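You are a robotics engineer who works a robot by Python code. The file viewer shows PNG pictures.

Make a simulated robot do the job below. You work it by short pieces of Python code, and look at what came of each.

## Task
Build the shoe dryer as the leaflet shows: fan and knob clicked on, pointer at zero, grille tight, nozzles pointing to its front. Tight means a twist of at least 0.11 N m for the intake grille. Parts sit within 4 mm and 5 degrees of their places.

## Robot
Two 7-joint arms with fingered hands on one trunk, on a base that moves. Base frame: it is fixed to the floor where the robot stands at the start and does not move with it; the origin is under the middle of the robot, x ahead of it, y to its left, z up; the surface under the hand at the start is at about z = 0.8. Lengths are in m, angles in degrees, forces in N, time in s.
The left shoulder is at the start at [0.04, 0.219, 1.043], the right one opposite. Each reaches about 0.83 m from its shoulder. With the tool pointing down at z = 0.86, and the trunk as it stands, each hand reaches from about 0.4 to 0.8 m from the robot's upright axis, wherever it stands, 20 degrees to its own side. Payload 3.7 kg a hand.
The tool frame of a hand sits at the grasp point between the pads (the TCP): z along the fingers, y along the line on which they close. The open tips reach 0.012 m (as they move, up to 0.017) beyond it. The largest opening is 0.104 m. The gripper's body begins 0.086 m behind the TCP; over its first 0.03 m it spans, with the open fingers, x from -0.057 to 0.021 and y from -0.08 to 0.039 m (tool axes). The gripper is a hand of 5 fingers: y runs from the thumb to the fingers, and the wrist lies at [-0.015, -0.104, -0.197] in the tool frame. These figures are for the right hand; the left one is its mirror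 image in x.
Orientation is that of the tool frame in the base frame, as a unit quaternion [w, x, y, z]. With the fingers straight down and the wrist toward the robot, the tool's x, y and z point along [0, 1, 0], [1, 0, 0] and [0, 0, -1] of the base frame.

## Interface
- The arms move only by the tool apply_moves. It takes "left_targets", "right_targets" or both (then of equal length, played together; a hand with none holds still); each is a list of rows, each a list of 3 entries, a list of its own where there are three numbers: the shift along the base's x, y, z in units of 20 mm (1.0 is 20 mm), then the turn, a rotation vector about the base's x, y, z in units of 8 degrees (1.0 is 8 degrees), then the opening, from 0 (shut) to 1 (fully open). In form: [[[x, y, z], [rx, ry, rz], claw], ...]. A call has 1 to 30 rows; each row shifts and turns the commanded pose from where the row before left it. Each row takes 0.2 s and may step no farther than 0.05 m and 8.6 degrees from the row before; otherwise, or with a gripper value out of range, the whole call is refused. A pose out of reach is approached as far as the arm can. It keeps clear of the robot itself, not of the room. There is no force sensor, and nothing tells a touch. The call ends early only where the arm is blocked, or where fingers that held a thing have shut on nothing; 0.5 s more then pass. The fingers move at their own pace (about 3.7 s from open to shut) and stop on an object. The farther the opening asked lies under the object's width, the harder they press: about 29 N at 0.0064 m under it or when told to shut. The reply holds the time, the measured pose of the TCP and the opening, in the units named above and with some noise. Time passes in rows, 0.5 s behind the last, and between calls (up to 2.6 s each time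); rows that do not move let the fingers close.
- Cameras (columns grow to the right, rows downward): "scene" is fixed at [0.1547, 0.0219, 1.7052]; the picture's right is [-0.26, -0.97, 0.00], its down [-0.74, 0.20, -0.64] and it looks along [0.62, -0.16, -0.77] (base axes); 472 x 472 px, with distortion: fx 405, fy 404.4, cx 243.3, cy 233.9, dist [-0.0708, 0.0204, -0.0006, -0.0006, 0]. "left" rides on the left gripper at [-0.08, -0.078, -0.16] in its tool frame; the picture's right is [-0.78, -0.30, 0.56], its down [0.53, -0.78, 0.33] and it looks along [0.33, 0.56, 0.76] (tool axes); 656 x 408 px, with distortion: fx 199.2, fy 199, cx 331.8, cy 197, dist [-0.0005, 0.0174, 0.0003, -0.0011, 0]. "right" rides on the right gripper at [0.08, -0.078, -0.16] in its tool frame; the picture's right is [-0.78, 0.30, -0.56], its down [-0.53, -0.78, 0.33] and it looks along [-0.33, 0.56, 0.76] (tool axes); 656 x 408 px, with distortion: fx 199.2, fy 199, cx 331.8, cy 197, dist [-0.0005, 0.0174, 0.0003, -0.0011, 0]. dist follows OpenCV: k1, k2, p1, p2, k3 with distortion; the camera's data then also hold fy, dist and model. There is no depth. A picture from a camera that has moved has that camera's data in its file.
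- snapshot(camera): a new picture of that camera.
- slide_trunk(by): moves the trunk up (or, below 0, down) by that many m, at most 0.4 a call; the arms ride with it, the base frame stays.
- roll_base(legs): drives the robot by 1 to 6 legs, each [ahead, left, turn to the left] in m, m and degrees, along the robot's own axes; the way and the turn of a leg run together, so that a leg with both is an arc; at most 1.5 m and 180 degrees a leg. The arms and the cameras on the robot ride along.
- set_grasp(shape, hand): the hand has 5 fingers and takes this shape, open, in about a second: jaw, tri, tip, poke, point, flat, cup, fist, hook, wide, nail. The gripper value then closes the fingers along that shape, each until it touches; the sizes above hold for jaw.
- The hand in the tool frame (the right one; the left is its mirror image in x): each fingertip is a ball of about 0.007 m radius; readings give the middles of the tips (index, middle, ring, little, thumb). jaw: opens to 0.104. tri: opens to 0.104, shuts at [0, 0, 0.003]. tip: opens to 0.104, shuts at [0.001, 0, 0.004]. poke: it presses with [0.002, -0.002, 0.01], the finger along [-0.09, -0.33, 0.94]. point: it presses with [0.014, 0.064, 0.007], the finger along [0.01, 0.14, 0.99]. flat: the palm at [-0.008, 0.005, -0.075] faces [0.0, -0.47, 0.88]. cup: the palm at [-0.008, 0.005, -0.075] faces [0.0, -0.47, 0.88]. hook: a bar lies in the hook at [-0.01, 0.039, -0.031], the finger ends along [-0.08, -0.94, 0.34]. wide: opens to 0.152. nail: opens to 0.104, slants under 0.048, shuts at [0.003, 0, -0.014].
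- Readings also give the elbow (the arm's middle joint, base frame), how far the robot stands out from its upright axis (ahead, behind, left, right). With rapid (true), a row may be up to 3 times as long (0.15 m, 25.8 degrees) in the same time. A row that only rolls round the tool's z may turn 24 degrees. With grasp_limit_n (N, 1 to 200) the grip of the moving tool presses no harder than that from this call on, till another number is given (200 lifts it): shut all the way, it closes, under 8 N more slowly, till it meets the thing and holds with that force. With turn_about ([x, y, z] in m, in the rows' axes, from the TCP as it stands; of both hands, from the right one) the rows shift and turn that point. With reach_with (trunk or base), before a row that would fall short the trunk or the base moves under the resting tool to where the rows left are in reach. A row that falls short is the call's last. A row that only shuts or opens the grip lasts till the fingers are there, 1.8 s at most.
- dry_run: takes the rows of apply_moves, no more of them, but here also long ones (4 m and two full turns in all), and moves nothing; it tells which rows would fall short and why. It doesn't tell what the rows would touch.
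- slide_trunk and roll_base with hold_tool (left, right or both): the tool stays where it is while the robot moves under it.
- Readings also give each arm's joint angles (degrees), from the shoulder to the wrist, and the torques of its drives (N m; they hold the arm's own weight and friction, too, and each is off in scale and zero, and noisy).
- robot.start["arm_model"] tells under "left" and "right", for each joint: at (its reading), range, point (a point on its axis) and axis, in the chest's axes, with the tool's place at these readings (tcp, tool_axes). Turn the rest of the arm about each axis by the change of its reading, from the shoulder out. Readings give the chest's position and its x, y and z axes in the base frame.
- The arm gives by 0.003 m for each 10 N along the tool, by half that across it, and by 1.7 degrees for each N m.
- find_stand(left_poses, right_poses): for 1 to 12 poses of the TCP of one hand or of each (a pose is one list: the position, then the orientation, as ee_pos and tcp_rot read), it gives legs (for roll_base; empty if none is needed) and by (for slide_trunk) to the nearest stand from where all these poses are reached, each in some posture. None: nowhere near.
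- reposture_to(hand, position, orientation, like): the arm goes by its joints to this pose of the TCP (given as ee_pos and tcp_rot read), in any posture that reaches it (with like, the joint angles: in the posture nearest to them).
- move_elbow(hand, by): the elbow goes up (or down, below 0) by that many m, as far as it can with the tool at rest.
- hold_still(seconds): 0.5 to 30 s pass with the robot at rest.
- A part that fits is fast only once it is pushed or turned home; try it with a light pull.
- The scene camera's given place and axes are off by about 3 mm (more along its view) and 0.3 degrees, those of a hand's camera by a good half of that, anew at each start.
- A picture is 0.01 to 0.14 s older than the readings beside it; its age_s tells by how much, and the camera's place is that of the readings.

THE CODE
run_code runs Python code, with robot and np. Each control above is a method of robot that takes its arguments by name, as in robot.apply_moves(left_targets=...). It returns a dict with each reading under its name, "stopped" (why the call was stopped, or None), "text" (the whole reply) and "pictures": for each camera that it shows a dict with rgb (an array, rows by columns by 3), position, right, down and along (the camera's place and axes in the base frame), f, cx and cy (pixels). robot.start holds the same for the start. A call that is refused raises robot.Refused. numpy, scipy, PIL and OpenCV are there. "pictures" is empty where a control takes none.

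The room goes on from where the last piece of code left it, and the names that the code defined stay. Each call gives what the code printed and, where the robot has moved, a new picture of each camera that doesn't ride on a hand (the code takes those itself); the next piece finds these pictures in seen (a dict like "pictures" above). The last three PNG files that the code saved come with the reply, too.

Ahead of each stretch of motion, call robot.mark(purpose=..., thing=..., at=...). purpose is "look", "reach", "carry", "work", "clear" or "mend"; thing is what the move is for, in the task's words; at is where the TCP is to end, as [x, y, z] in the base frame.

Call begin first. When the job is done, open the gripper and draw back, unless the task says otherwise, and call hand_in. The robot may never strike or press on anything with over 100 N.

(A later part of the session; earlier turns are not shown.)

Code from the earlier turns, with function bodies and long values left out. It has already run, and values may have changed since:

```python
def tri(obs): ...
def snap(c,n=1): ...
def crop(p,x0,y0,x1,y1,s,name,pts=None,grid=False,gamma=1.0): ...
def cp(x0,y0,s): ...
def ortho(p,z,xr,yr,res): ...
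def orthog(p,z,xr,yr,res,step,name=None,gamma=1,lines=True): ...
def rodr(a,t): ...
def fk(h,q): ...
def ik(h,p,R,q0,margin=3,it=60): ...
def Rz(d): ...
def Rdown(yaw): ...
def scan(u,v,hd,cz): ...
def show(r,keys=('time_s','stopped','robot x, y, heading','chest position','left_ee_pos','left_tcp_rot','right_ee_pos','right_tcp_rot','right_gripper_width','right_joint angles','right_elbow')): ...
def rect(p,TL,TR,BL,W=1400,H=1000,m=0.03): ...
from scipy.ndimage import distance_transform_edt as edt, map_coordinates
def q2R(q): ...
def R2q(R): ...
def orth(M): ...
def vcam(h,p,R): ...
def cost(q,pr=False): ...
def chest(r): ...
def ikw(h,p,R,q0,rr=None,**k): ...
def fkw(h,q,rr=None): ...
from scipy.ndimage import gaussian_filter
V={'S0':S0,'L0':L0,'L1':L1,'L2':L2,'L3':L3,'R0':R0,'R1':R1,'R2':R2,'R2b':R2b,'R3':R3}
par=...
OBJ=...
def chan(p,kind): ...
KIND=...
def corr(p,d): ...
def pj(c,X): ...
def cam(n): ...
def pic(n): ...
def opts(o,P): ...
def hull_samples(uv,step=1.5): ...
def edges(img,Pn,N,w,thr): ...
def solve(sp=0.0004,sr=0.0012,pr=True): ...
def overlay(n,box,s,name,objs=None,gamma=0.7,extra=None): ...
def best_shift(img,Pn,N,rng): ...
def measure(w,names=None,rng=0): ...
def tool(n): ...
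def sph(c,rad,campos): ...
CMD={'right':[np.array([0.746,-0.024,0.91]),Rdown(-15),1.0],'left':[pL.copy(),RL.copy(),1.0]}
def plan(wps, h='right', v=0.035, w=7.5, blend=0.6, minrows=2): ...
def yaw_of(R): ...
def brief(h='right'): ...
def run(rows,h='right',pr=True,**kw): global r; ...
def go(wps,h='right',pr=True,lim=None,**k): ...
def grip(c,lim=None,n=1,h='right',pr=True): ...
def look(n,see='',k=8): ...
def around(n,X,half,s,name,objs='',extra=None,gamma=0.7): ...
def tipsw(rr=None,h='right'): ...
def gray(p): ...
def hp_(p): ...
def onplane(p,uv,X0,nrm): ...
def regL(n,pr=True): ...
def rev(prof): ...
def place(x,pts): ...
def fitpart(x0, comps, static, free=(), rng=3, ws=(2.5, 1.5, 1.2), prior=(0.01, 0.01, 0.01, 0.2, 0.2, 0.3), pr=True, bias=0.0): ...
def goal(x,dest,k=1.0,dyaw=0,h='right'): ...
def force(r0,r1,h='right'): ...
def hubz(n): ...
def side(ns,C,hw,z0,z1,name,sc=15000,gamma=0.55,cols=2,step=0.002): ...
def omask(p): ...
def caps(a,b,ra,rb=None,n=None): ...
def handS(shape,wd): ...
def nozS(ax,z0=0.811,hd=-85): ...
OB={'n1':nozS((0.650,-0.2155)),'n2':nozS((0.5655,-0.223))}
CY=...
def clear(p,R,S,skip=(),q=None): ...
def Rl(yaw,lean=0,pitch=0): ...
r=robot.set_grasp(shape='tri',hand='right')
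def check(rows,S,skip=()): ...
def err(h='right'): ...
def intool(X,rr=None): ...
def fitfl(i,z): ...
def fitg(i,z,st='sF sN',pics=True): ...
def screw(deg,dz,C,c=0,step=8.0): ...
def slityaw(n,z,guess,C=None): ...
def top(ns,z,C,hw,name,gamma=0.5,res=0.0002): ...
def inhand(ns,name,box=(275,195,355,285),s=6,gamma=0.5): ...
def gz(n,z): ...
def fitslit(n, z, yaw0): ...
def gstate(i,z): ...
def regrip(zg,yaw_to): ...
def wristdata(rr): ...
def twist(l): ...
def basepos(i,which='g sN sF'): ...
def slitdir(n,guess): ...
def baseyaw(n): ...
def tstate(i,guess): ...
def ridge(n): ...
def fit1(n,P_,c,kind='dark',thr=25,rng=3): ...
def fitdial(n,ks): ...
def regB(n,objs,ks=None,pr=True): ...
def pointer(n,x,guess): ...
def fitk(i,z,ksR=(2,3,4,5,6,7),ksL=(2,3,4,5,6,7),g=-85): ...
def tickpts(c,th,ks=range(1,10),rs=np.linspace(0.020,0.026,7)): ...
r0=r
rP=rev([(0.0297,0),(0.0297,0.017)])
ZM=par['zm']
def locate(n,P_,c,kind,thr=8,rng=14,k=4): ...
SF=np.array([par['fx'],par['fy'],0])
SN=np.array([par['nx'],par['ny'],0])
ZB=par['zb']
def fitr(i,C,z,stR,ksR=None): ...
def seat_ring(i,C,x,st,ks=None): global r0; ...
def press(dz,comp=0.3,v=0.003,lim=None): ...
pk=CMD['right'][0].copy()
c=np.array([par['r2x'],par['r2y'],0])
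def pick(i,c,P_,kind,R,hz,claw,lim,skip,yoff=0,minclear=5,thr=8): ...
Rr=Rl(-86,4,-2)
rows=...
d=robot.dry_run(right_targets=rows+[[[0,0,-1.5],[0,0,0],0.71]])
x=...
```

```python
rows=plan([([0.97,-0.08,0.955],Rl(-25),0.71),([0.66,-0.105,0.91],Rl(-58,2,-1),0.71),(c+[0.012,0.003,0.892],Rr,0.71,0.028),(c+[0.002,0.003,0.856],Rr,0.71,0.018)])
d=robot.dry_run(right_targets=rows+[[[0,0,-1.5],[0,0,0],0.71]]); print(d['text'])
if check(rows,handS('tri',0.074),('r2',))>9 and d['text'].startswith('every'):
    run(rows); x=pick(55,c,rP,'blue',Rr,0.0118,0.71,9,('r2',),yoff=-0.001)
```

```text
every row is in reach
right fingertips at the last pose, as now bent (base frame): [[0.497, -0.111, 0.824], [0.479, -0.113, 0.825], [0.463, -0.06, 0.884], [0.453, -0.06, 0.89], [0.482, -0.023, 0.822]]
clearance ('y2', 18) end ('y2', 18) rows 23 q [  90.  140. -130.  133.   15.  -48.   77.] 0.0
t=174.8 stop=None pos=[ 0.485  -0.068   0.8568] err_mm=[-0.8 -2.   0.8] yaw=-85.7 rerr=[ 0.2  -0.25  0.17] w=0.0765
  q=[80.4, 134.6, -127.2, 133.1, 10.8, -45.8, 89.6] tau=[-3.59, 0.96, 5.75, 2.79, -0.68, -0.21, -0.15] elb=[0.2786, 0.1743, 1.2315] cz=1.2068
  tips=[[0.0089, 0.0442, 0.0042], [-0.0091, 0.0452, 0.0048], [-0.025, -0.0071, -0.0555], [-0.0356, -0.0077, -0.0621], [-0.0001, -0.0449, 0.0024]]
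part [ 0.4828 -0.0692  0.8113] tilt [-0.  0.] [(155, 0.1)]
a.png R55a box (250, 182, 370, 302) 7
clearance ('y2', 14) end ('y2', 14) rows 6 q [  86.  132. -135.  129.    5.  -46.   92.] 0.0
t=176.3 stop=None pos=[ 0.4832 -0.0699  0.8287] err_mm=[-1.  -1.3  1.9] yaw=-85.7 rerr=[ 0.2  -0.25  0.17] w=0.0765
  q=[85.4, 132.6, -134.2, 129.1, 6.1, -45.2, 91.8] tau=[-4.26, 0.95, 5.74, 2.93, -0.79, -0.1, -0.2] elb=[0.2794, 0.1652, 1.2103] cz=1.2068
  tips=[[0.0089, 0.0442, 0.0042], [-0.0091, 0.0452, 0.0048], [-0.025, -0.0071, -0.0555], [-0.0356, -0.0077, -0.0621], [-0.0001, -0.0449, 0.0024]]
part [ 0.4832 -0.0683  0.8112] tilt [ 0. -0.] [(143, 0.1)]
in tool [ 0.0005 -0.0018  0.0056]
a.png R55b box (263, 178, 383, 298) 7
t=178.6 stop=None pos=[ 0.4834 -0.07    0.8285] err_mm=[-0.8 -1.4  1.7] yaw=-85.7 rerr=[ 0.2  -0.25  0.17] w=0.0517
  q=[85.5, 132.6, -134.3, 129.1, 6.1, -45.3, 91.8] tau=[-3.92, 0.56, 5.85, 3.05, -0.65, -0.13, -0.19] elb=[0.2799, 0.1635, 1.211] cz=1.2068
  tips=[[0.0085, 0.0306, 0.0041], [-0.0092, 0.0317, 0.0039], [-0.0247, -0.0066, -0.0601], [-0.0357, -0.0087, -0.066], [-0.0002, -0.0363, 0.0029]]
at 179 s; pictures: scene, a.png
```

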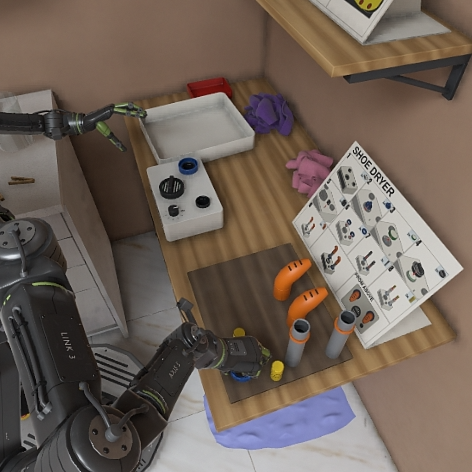

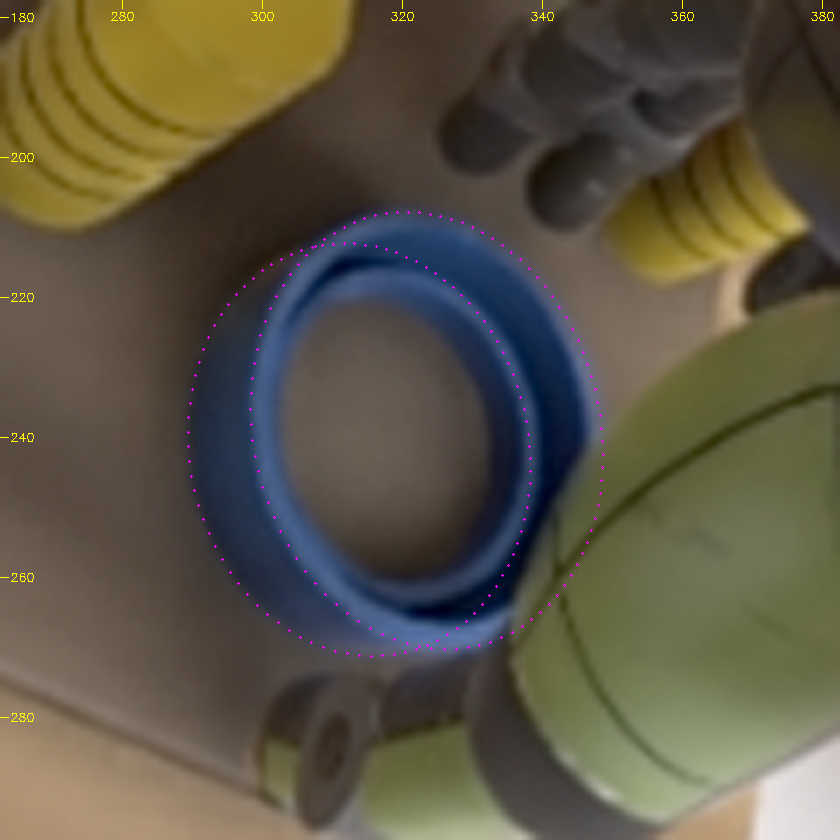

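```python
def held(x,pts,rad=0.001): return np.c_[intool(place(x,pts[::4])),np.full(len(pts[::4]),rad)]
CY.pop('r2'); pg=CMD['right'][0].copy(); ph,Rh=goal(np.r_[x[:3]-err(),0,0],SN+[0,0,0.892],dyaw=70)
robot.mark(purpose='carry',thing='second blue ring',at=(ph-[0,0,0.015]).tolist())
rows=plan([(pg+[0,0.002,0.025],Rr,0,0.014),(pg+[0.002,0.002,0.078],Rr,0,0.025),([0.66,-0.105,0.92],Rz(30)@Rr,0),(ph+[-0.05,0,0.035],Rh,0),(ph,Rh,0,0.018)])
d=robot.dry_run(right_targets=rows); print(d['text'])
if check(rows,np.r_[handS('tri',0.056),held(x,rP)])>9 and d['text'].startswith('every'):
    run(rows); x=fitr(56,SN,0.892,'gB sN',(1,2,3,7,8,9))
```

```text
every row is in reach
right fingertips at the last pose, as now bent (base frame): [[0.983, -0.08, 0.907], [0.979, -0.097, 0.908], [0.936, -0.097, 0.971], [0.931, -0.107, 0.978], [0.916, -0.07, 0.906]]
clearance ('b1', 14) end ('b1', 14) rows 22 q [ 75.  64. -90. 104.  55. -45.  34.] 0.0
t=183.6 stop=None pos=[ 0.9506 -0.0802  0.9093] err_mm=[-0.2 -2.   0. ] yaw=-16.0 rerr=[-0.1  -0.27 -0.09] w=0.0515
  q=[70.9, 64.4, -85.3, 105.3, 54.3, -46.8, 33.3] tau=[11.75, 1.83, 8.92, 1.79, -0.56, 0.6, -0.14] elb=[0.5525, -0.0629, 1.1629] cz=1.2093
  tips=[[0.0085, 0.0306, 0.0041], [-0.0085, 0.0308, 0.0027], [-0.0252, -0.0035, -0.0663], [-0.0377, -0.0058, -0.0714], [-0.0002, -0.0363, 0.0029]]
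regB R56 [-1.14 -0.66  0.12] [-0.12 -0.04  0.12] ([(217, 0.12), (77, 0.22)], array([-0.0703, -0.0418]))
regB L56 [ 0.46 -0.69  0.35] [0.1  0.08 0.01] ([(123, 0.17), (29, 0.09)], array([-0.0042,  0.0255]))
part [ 0.9487 -0.0811  0.893 ] tilt [ 0.26 -1.56] [(124, 0.2), (120, 0.2)]
offset mm [-0.4 -3.3]
b.png R56 box (258, 184, 368, 294) 9
c.png L56 box (445, 195, 555, 265) 10
at 184 s; pictures: scene, b.png, c.png
```

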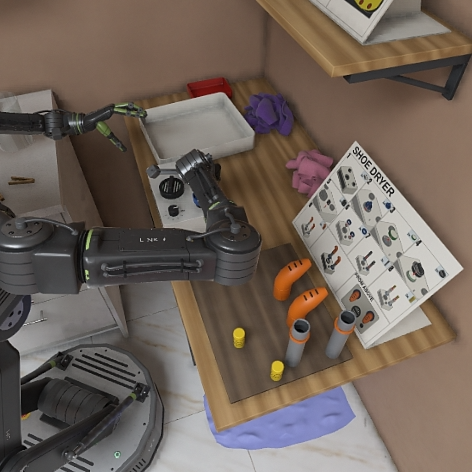

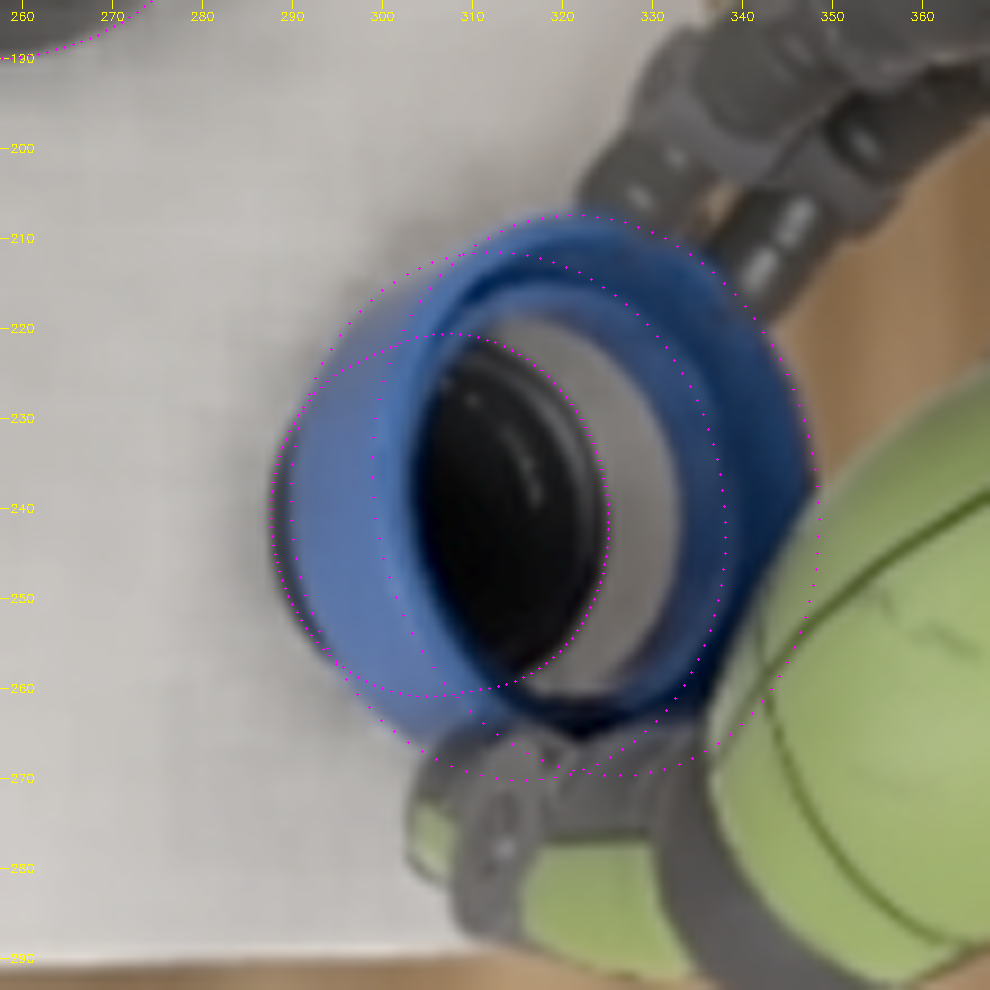

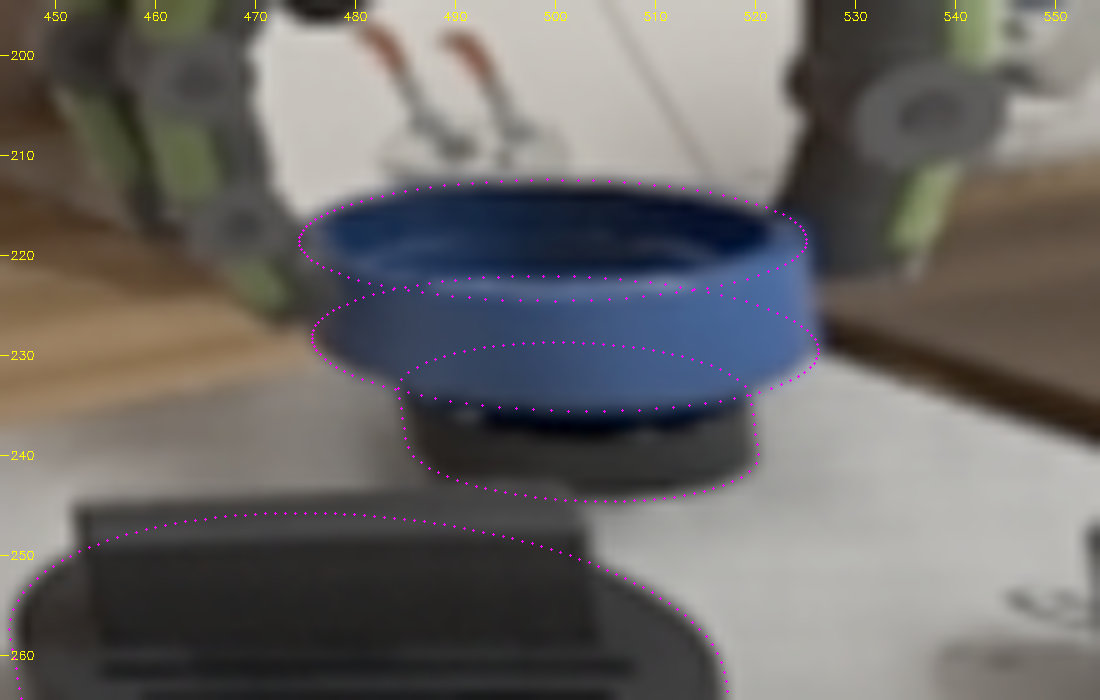

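```python
KSN=(1,2,3,7,8,9)
x=seat_ring(57,SN,x,'gB sN',KSN)
if x[2]<0.879:
    pk=CMD['right'][0].copy(); press(0.005,0.2)
    robot.mark(purpose='clear',thing='second blue ring',at=(pk+[0,0,0.04]).tolist())
    run([[[0,0,0.15],[0,0,0],0],[[0,0,0],[0,0,0],0.69]],pr=False)
    go([(pk+[0,0,0.04],None,0.69,0.018)],pr=False); x=fitr(59,SN,0.8765,'gB',KSN); CY['rN']=(SN[0],SN[1],0.03,0.894)
    top(['R59'],ZB+0.0085,SN,0.035,'a.png',gamma=0.4,res=0.0001)
```

```text
regB R57 [-0.24 -0.74  0.48] [-0.05  0.04  0.18] ([(221, 0.11), (4, 0.31)], array([-0.0358, -0.0251]))
regB L57 [ 0.46 -0.65  0.37] [0.09 0.07 0.01] ([(122, 0.17), (21, 0.14)], array([-0.004 ,  0.0218]))
part [ 0.9494 -0.0774  0.8877] tilt [ 0.51 -0.28] [(123, 0.11), (120, 0.1)]
offset mm [0.27 0.38]
b.png R57 box (262, 185, 372, 295) 9
c.png L57 box (446, 197, 556, 267) 10
t=186.7 stop=None pos=[ 0.9513 -0.0785  0.8912] err_mm=[ 0.1 -3.3 -0.6] yaw=-16.0 rerr=[ 0.17 -0.15 -0.14] w=0.0509
  q=[69.2, 62.9, -85.8, 104.1, 52.5, -46.6, 34.2] tau=[11.63, 2.77, 8.39, 2.19, -0.46, 0.4, -0.14] elb=[0.5589, -0.0626, 1.1513] cz=1.2093
  tips=[[0.0085, 0.0306, 0.0041], [-0.0085, 0.0308, 0.0027], [-0.0252, -0.0035, -0.0663], [-0.0377, -0.0058, -0.0714], [-0.0002, -0.0363, 0.0029]]
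[-1.3  0.2  0.2]
regB R58 [-0.34  0.61  0.67] [-0.24  0.05  0.15] ([(233, 0.17)], array([-0.0455, -0.0126]))
regB L58 [ 0.45 -0.65  0.3 ] [0.11 0.07 0.01] ([(122, 0.17)], array([-0.0032,  0.0286]))
part [ 0.9487 -0.0776  0.8768] tilt [1.08 0.99] [(119, 0.2), (95, 0.19)]
offset mm [-0.39  0.19]
b.png R58 box (262, 185, 372, 295) 9
c.png L58 box (447, 203, 557, 273) 10
t=187.8 stop=None pos=[ 0.9498 -0.0774  0.892 ] err_mm=[-0.5 -2.4  5.2] yaw=-16.0 rerr=[-0.01 -0.29 -0.13] w=0.051
  q=[68.9, 63.0, -85.7, 104.0, 52.0, -46.2, 34.4] tau=[9.05, 1.84, 5.48, 1.2, 0.05, -0.06, -0.22] elb=[0.56, -0.0629, 1.1562] cz=1.2084
  tips=[[0.0073, 0.0309, 0.0034], [-0.0092, 0.0304, 0.0024], [-0.0252, -0.0035, -0.0663], [-0.0377, -0.0058, -0.0714], [-0.0002, -0.0363, 0.0029]]
force [-0.6  0.5 -7.1]
regB R59 [-0.22 -0.03  0.42] [-0.14  0.05  0.18] ([(207, 0.12)], array([-0.0474, -0.0264]))
regB L59 [ 0.45 -0.68  0.29] [0.11 0.07 0.01] ([(122, 0.2)], array([-0.0018,  0.0292]))
part [ 0.948  -0.0772  0.877 ] tilt [0.64 1.01] [(164, 0.1), (106, 0.19)]
offset mm [-1.11  0.61]
b.png R59 box (242, 188, 352, 298) 9
c.png L59 box (447, 204, 557, 274) 10
at 191 s; pictures: scene, b.png, c.png, a.png
```

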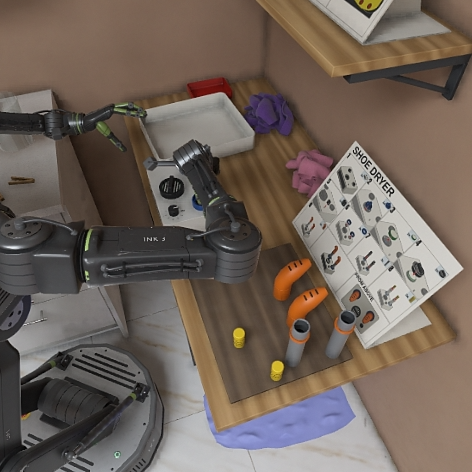

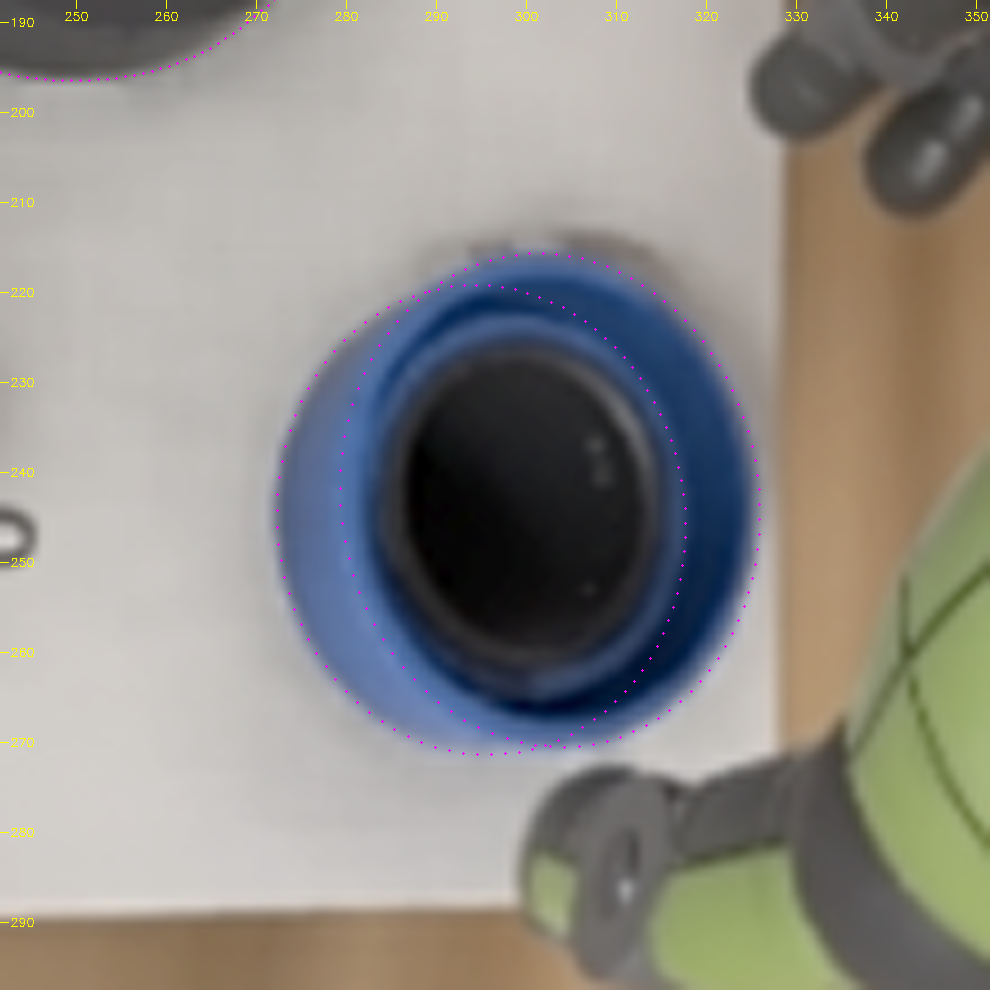

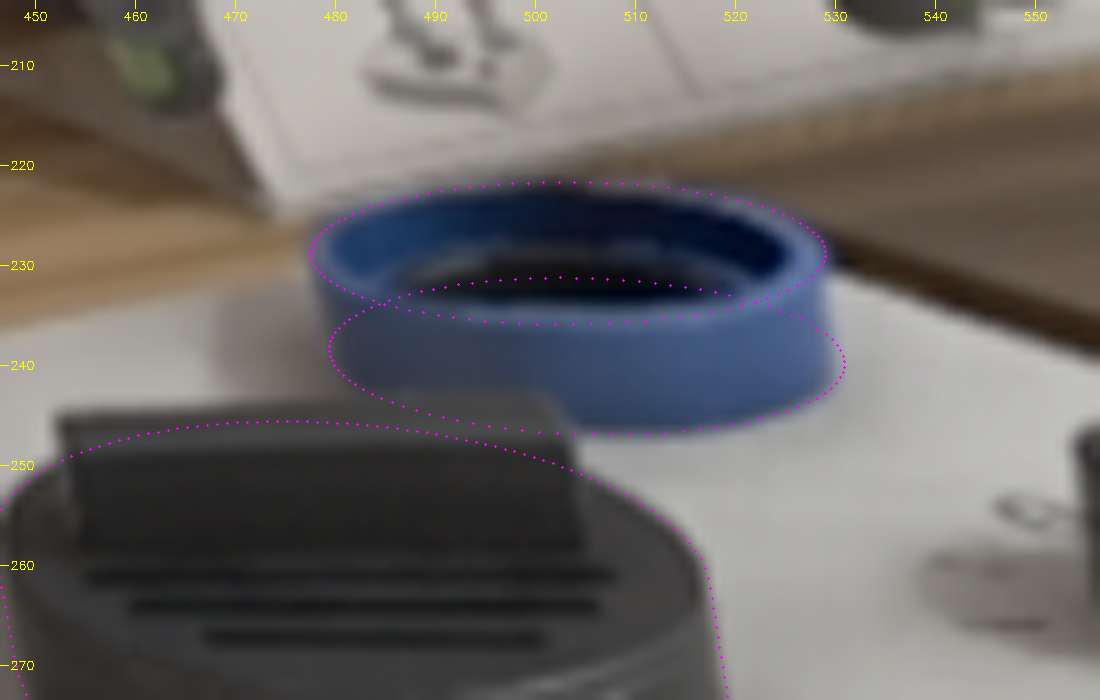

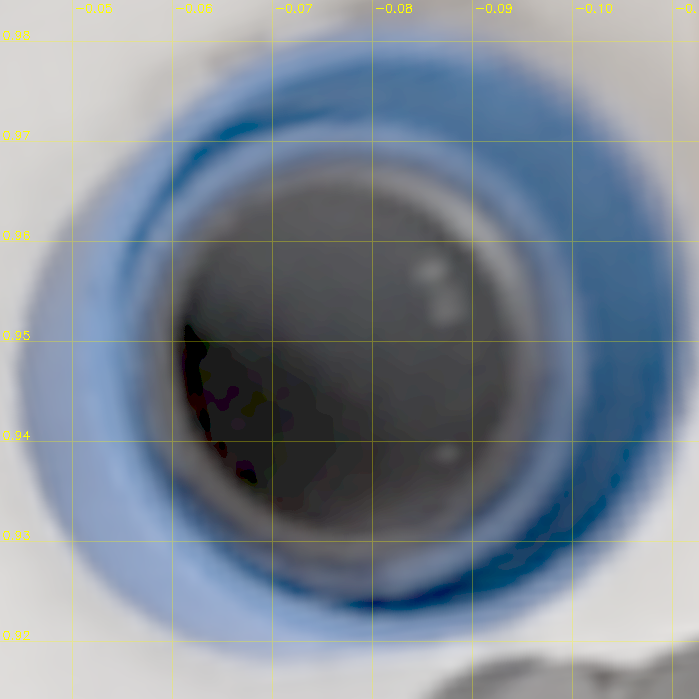

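```python
_chan0,_edges0,_bs0=chan,edges,best_shift
def chan(p,kind): return p['rgbf'] if kind=='any' else _chan0(p,kind)
def edges(img,Pn,N,w,thr):
    if img.ndim==2: return _edges0(img,Pn,N,w,thr)
    ts=np.arange(-w-1,w+1.01,0.1); Q=Pn[:,None]+N[:,None]*ts[None,:,None]
    I=np.stack([map_coordinates(img[...,k],[Q[...,1],Q[...,0]],order=3,mode='nearest') for k in range(3)],-1)
    g=np.linalg.norm(gaussian_filter(I[:,10:]-I[:,:-10],(0,3,0)),axis=2)/1.7; tt=ts[5:-5]; k=g.argmax(1); gm=g.max(1)
    ok=(k>2)&(k<len(tt)-3)&(gm>thr)&(Pn[:,0]>3)&(Pn[:,0]<img.shape[1]-4)&(Pn[:,1]>3)&(Pn[:,1]<img.shape[0]-4)
    return (Pn+N*tt[k][:,None])[ok],N[ok]
def best_shift(img,Pn,N,rng):
    if img.ndim==2: return _bs0(img,Pn,N,rng)
    sm=gaussian_filter(img,(0.7,0.7,0)); S_=lambda A:np.stack([map_coordinates(sm[...,k],A.T[::-1],order=1,mode='nearest') for k in range(3)],-1)
    return max((np.array([dx,dy]) for dx in np.arange(-rng,rng+.1) for dy in np.arange(-rng,rng+.1)),key=lambda s:np.minimum(np.linalg.norm(S_(Pn+s-N)-S_(Pn+s+N),axis=1),60).sum())
tP=rev([(0.0166,0),(0.0166,0.168)]); tIn=rev([(0.0137,0.168)]); tF=rev([(0.0206,0.1348),(0.0206,0.1395)])
# where the rings lie, as marks for later pictures
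for k,i,C in(('rF',54,SF),('rN',59,SN)):
    regB(f'L{i}','gB',(4,5,6),False); xx=fitpart(np.r_[C+[0,0,ZB],0,0],[(f'R{i}',rP,'blue',8),(f'L{i}',rP,'blue',8)],{},rng=2,prior=(.01,.01,1e-5,1e-3,1e-3),pr=False)
    par[k+'x'],par[k+'y']=xx[:2]; OBJ[k]=(k+'x',k+'y',[('rR',('zb',)),('rR',('zb','rh'))]); KIND[k]='blue'
    xs=fitpart(np.r_[C+[0,0,ZB+0.0085],0,0],[(f'R{i}',rev([(0.0172,0)]),'dark',3)],{},rng=1,prior=(.01,.01,1e-5,1e-3,1e-3),pr=False); print(k,(xx[:2]-C[:2])*1000,'bore',(xs[:2]-C[:2])*1000)
c=np.array([par['t1x'],par['t1y'],0]); Rt=Rl(-70)
robot.mark(purpose='reach',thing='first tube',at=(c+[0,0,0.967]).tolist())
rows=plan([([0.75,-0.14,1.0],Rl(-38),0.5),(c+[0.03,0.003,1.025],Rt,0.5),(c+[0.001,0.001,1.0],Rt,0.5,0.018)])
d=robot.dry_run(right_targets=rows+[[[0,0,-1.6],[0,0,0],0.5],[[0,0,5],[0,0,0],0.5]]); print(d['text'])
if check(rows,handS('tri',0.06))>9 and d['text'].startswith('every'):
    run(rows); x=pick(60,c,tIn,'dark',Rt,0.152,0.5,16,('t1',),yoff=-0.001)
    if x is not None: look('R61'); around('R61',c+[0,0,0.93],70,7,'b.png','',[place(x,tP),place(x,tF)])
```

```text
rF [0.2137 0.3214] bore [0.4518 0.3989]
rN [-0.8802  0.2639] bore [-0.6767  0.7189]
every row is in reach
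right fingertips at the last pose, as now bent (base frame): [[0.5, -0.224, 1.065], [0.483, -0.231, 1.065], [0.451, -0.189, 1.124], [0.44, -0.191, 1.131], [0.462, -0.146, 1.066]]
clearance ('t1', 19) end ('t1', 19) rows 18 q [ 78. 134. -90. 112.  83. -44.  19.] 0.0
t=195.2 stop=None pos=[ 0.4786 -0.1859  1.0013] err_mm=[ 1.2 -0.7  1.3] yaw=-70.1 rerr=[ 0.11  0.02 -0.08] w=0.0521
  q=[80.6, 133.6, -89.3, 111.8, 82.6, -46.2, 18.7] tau=[-3.31, 1.59, 8.88, 0.04, -0.29, 0.67, -0.15] elb=[0.2859, 0.1628, 1.2411] cz=1.2081
  tips=[[0.0086, 0.0332, 0.0045], [-0.0082, 0.0321, 0.0039], [-0.0253, -0.0068, -0.0552], [-0.0358, -0.0088, -0.0624], [-0.0003, -0.0341, 0.0031]]
part [ 0.4757 -0.1844  0.8112] tilt [0. 0.] [(75, 0.18)]
a.png R60a box (248, 185, 368, 305) 7
clearance ('t1f', 11) end ('t1f', 11) rows 6 q [ 82. 132. -97. 111.  78. -41.  21.] 0.0
t=196.7 stop=None pos=[ 0.4753 -0.1873  0.9682] err_mm=[-0.3 -1.6  1.2] yaw=-70.1 rerr=[ 0.11  0.02 -0.08] w=0.0521
  q=[81.3, 132.5, -95.8, 110.8, 79.0, -40.9, 20.1] tau=[-2.33, 1.41, 8.71, 0.17, -0.26, 0.75, -0.15] elb=[0.2834, 0.1565, 1.2356] cz=1.2081
  tips=[[0.0086, 0.0332, 0.0045], [-0.0082, 0.0321, 0.0039], [-0.0253, -0.0068, -0.0552], [-0.0358, -0.0088, -0.0624], [-0.0003, -0.0341, 0.0031]]
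part [ 0.4753 -0.1854  0.8112] tilt [ 0. -0.] [(85, 0.18)]
in tool [ 0.0007 -0.0018  0.005 ]
a.png R60b box (261, 179, 381, 299) 7
t=198.6 stop=None pos=[ 0.4752 -0.1871  0.9683] err_mm=[-0.4 -1.4  1.3] yaw=-70.1 rerr=[ 0.11  0.02 -0.08] w=0.025
  q=[81.3, 132.5, -95.8, 110.8, 79.0, -40.9, 20.1] tau=[-2.78, 1.6, 8.67, 0.27, -0.23, 0.68, -0.16] elb=[0.2834, 0.1565, 1.2356] cz=1.2081
  tips=[[0.0087, 0.019, 0.0035], [-0.0095, 0.0175, 0.0042], [-0.0248, -0.0071, -0.0603], [-0.0363, -0.0089, -0.0656], [0.0008, -0.022, 0.003]]
b.png R61 box (236, 172, 376, 312) 7
at 199 s; pictures: scene, a.png, b.png
```

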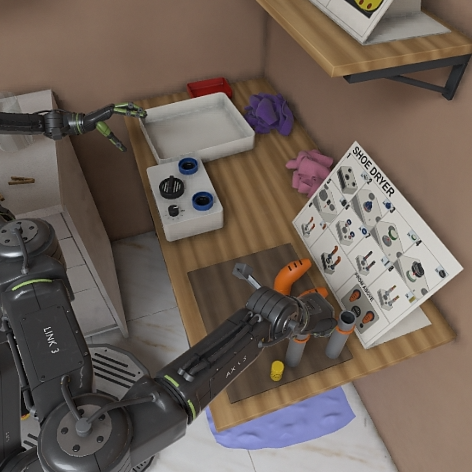

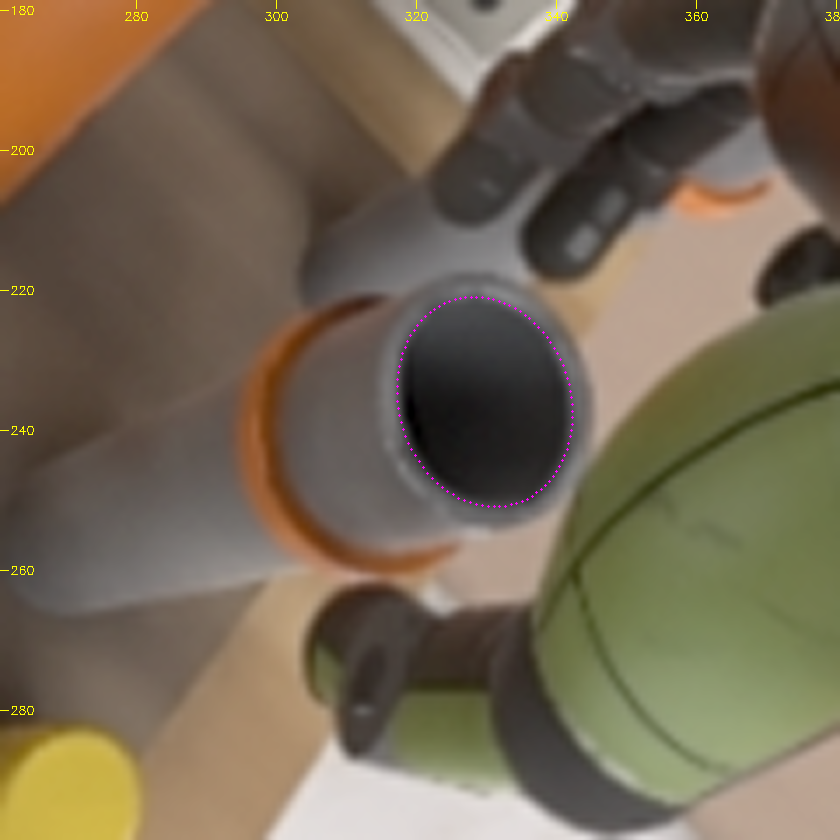

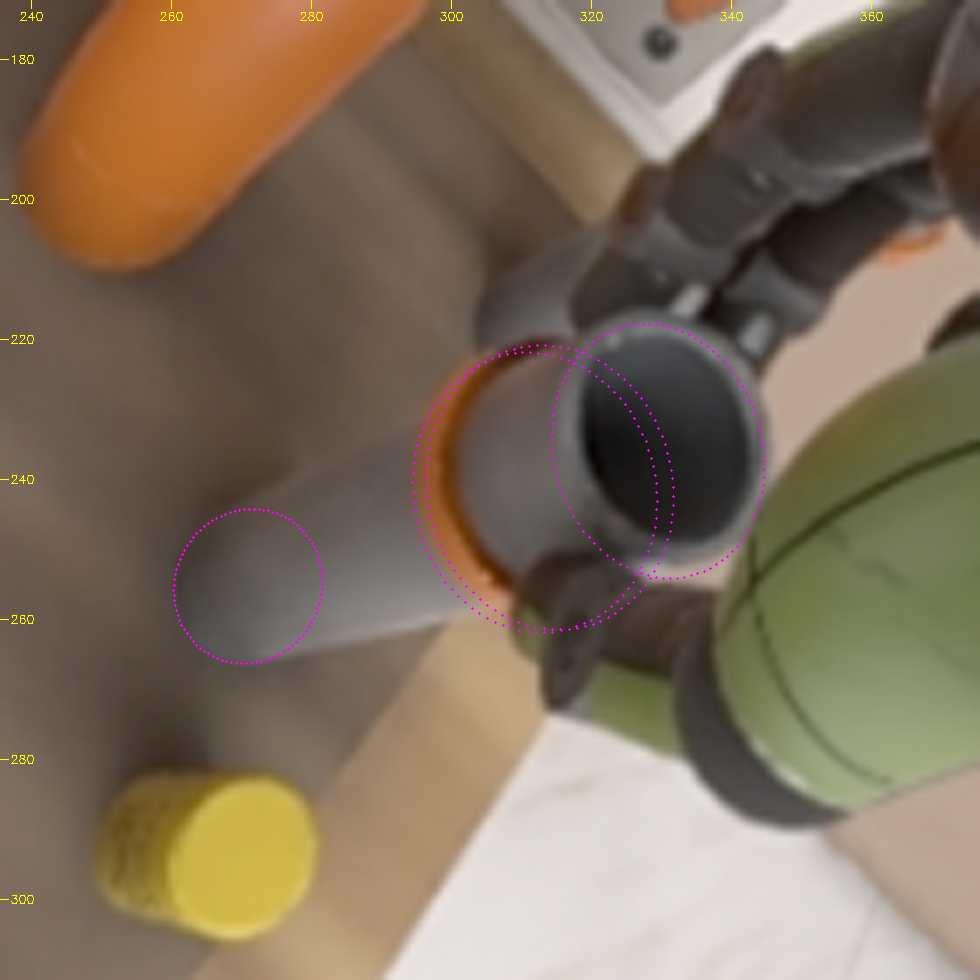

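```python
BF=SF+[0.0003,0.0003,0]; BN=SN+[-0.0005,0.0004,0]
tAll=rev([(0.0166,z) for z in np.linspace(0,0.168,12)])
def fitt(i,C,z,x0=None,rng=5,inside=False):
    R_,L_=f'R{i}',f'L{i}'; far=C is BF
    if R_ not in V: look(R_); look(L_)
    regB(R_,'gB rF rN' if not far else 'gB rF',(3,4,5,6,7)); regB(L_,'gB rF rN',(4,5,6))
    x0=np.r_[C+[0,0,z],0,0] if x0 is None else x0
    sides=(lambda P,N:np.abs(N[:,0])>0.8) if inside else (lambda P,N:N[:,1]>-0.6)
    x=fitpart(x0,[(R_,tIn,'dark',8),(R_,tF,'orange',8),(L_,tF,'orange',8),(L_,tP,'any',8,sides),(R_,tP,'any',8,lambda P,N:(P[:,0]<292)&((np.abs(N[:,1])>0.8) if inside else True))],{},rng=rng)
    print('offset mm',((x[:2]-C[:2])*1000).round(2)); ex=[place(x,q) for q in(tP,tF,tIn)]+[rev([(0.0172,ZB+0.0085)])[::3]+C]
    around(R_,C+[0,0,z+0.1],(60,40),9,'b.png','',ex); around(L_,C+[0,0,z+0.075],(60,75),6,'c.png','',ex); return x
CY.pop('t1'); OB.pop('t1f'); pg=CMD['right'][0].copy(); ph,Rh=goal(np.r_[x[:3]-err(),0,0],BF+[0,0,0.903],dyaw=55)
robot.mark(purpose='carry',thing='first tube',at=(ph-[0,0,0.04]).tolist())
rows=plan([(pg+[0.002,0.002,0.025],Rt,0,0.012),(pg+[0.055,0.04,0.085],Rz(5)@Rt,0,0.028),([0.72,-0.125,1.08],Rz(22)@Rt,0),(ph+[-0.04,-0.01,0.022],Rh,0),(ph,Rh,0,0.015)])
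d=robot.dry_run(right_targets=rows); print(d['text'])
if check(rows,np.r_[handS('tri',0.03),held(x,tAll)])>8 and d['text'].startswith('every'):
    run(rows); x=fitt(62,BF,0.903)
```

```text
every row is in reach
right fingertips at the last pose, as now bent (base frame): [[1.126, -0.063, 1.057], [1.121, -0.08, 1.057], [1.092, -0.089, 1.121], [1.088, -0.099, 1.127], [1.084, -0.061, 1.058]]
clearance ('rF', 8) end ('rF', 8) rows 26 q [ 80.  34. -63.  74.  65. -72.  16.] 0.0
at 199 s; pictures: scene
```

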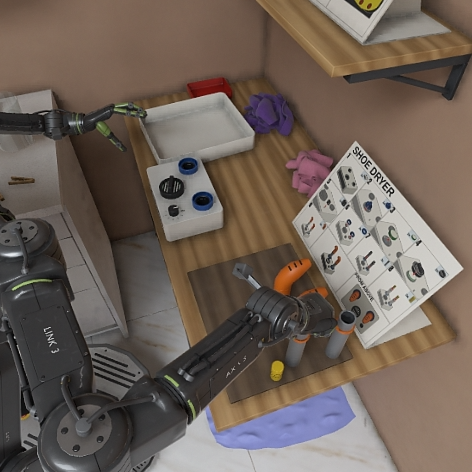

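```python
if check(rows,np.r_[handS('tri',0.03),held(x,tAll)],('rF',))>12:
    run(rows); x=fitt(62,BF,0.903)
```

```text
clearance ('y2', 22) end ('b1', 25) rows 26 q [ 80.  34. -63.  74.  65. -72.  16.] 0.0
t=204.8 stop=None pos=[ 1.1054 -0.0669  1.0615] err_mm=[-0.6 -2.   1.4] yaw=-15.0 rerr=[ 0.21 -0.27  0.05] w=0.024
  q=[80.6, 34.4, -63.1, 74.7, 65.8, -72.4, 16.8] tau=[17.71, 0.92, 8.28, 2.81, -0.29, 0.78, -0.16] elb=[0.7195, -0.0385, 1.1725] cz=1.2088
  tips=[[0.0087, 0.019, 0.0035], [-0.0095, 0.0175, 0.0042], [-0.0247, -0.0037, -0.0655], [-0.0376, -0.006, -0.0707], [-0.0008, -0.0221, 0.0029]]
regB R62 [ 0.71 -0.2   0.04] [-0.05  0.06 -0.05] ([(165, 0.19), (96, 0.2)], array([-0.0271,  0.0227]))
regB L62 [ 0.31 -0.68  0.11] [ 0.02  0.04 -0.05] ([(119, 0.32), (89, 0.23), (118, 0.28)], array([-0.0031,  0.0018]))
part [ 1.1036 -0.0651  0.9028] tilt [0.46 0.82] [(65, 0.12), (51, 0.17), (30, 0.16), (188, 0.19), (64, 0.17)]
offset mm [-1.03 -1.39]
b.png R62 box (237, 205, 357, 285) 9
c.png L62 box (331, 124, 451, 274) 6
at 205 s; pictures: scene, b.png, c.png
```

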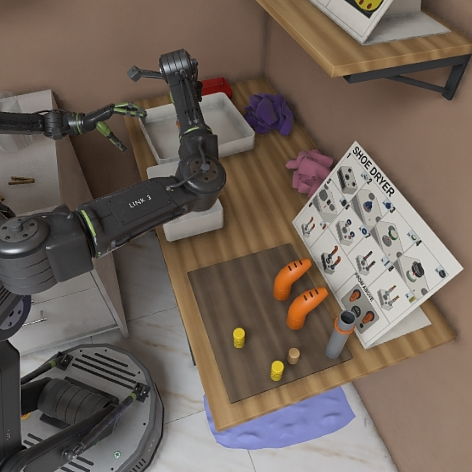

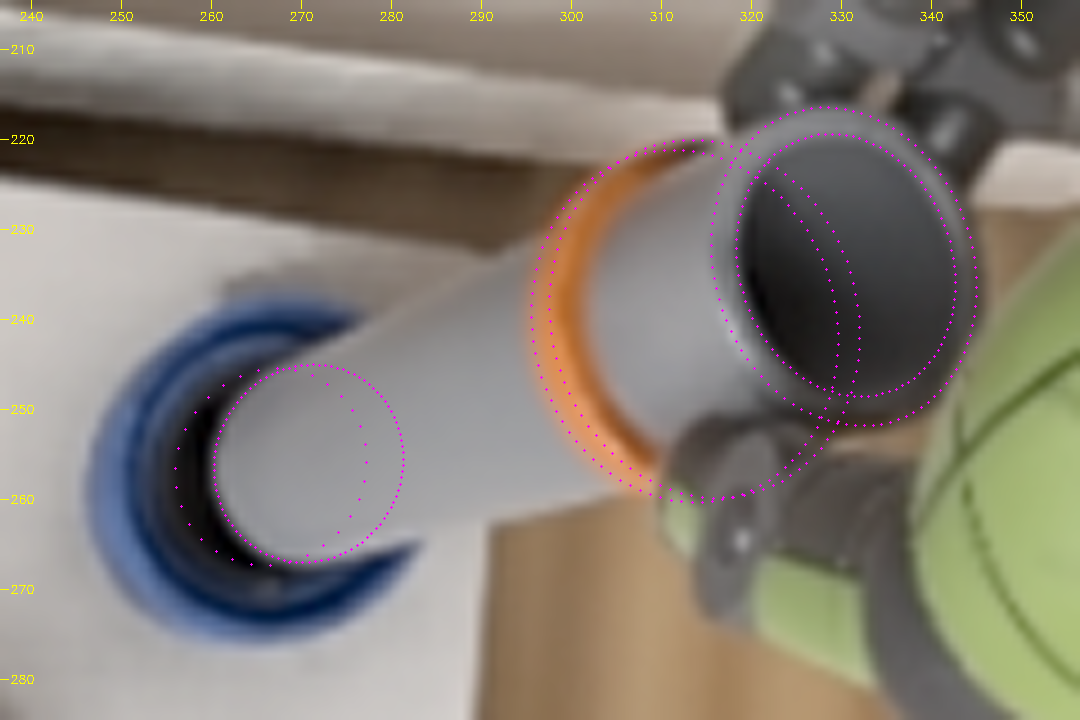

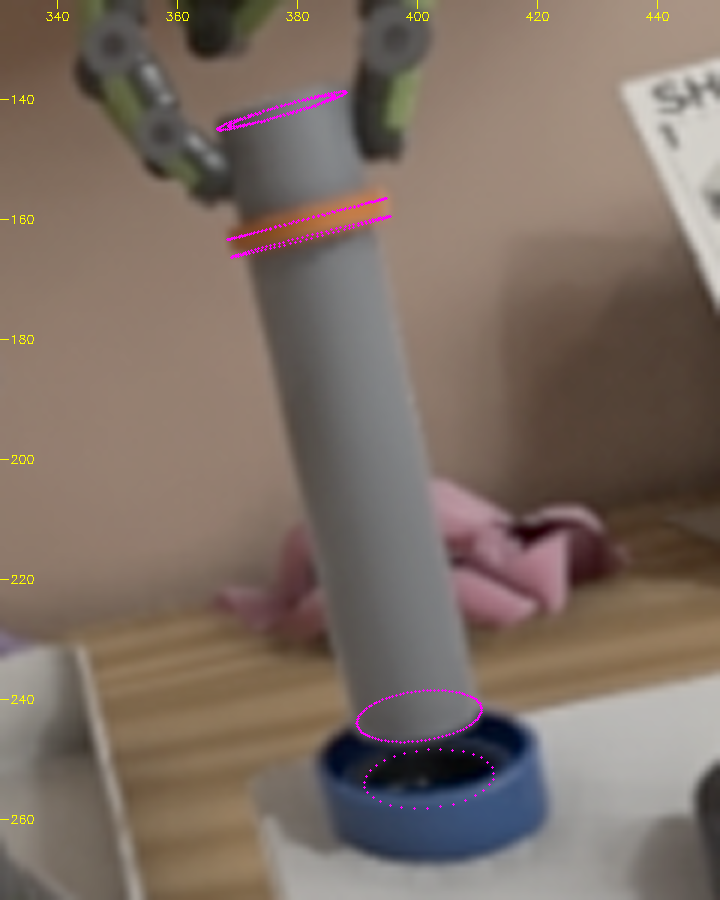

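```python
tP=rev([(0.0166,0),(0.0166,0.169)]); tIn=rev([(0.0137,0.169)]); tF=rev([(0.0206,0.1355),(0.0206,0.1415)])
look('S62'); around('S62',c+[0,0,0.82],25,16,'a.png','',[rev([(0.013,ZM),(0.013,ZM+0.03)])+c])
p1,R1_=goal(x,BF+[0,0,0.8885],0.8); go([(p1,R1_,0,0.006)]); x=fitt(63,BF,0.8885,rng=2); r0=r
if np.hypot(*(x[:2]-BF[:2]))<0.0018:
    p1,R1_=goal(x,BF+[0,0,0.8868],0.5); p2,_=goal(x,BF+[0,0,0.872],0.5)
    go([(p1,R1_,0,0.002),(p2,R1_,0,0.004)]); print(force(r0,r)); x=fitt(64,BF,0.872,rng=3,inside=True)
```

```text
a.png S62 box (268, 332, 318, 382) 16
t=206.1 stop=None pos=[ 1.1042 -0.0643  1.0471] err_mm=[-1.  -1.8  1.3] yaw=-15.0 rerr=[ 0.51 -0.1   0.05] w=0.0242
  q=[79.9, 35.6, -65.3, 76.4, 65.8, -69.8, 18.2] tau=[17.86, 0.92, 8.16, 2.29, -0.18, 0.85, -0.12] elb=[0.7126, -0.0416, 1.1695] cz=1.2071
  tips=[[0.0087, 0.019, 0.0035], [-0.0098, 0.0176, 0.0047], [-0.0247, -0.0037, -0.0655], [-0.0376, -0.006, -0.0707], [-0.0001, -0.0223, 0.0031]]
regB R63 [ 0.82 -0.8  -0.01] [0.02 0.11 0.04] ([(172, 0.18), (98, 0.2)], array([-0.0371,  0.0174]))
regB L63 [ 0.38 -0.82  0.11] [ 0.01  0.06 -0.05] ([(123, 0.31), (89, 0.23), (117, 0.28)], array([ 0.0016, -0.0102]))
part [ 1.1045 -0.0637  0.888 ] tilt [-0.06 -0.07] [(68, 0.12), (51, 0.2), (55, 0.17), (184, 0.25), (71, 0.24)]
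offset mm [-0.12  0.05]
b.png R63 box (239, 205, 359, 285) 9
c.png L63 box (332, 133, 452, 283) 6
t=207.6 stop=None pos=[ 1.1053 -0.0653  1.0304] err_mm=[-0.1 -2.7  0.7] yaw=-15.0 rerr=[ 0.48 -0.13  0.05] w=0.0242
  q=[78.1, 35.9, -65.5, 76.7, 64.9, -68.2, 18.3] tau=[17.34, 1.09, 8.55, 2.96, -0.38, 0.86, -0.17] elb=[0.7065, -0.0424, 1.1629] cz=1.207
  tips=[[0.0087, 0.019, 0.0035], [-0.0098, 0.0176, 0.0047], [-0.0247, -0.0037, -0.0655], [-0.0376, -0.006, -0.0707], [-0.0001, -0.0223, 0.0031]]
[ 0.  -0.5  0.2]
regB R64 [-0.09 -0.22 -0.11] [-0.06 -0.01  0.14] ([(180, 0.11), (101, 0.21)], array([-0.0511, -0.0167]))
regB L64 [ 0.37 -0.64  0.18] [ 0.01  0.04 -0.06] ([(120, 0.34), (89, 0.23), (117, 0.28)], array([-0.0073,  0.0029]))
part [ 1.1048 -0.0632  0.871 ] tilt [ 0.68 -0.36] [(69, 0.18), (50, 0.07), (58, 0.4), (152, 0.26), (53, 0.31)]
offset mm [0.1  0.57]
b.png R64 box (238, 204, 358, 284) 9
c.png L64 box (334, 143, 454, 293) 6
at 208 s; pictures: scene, a.png, b.png, c.png
```

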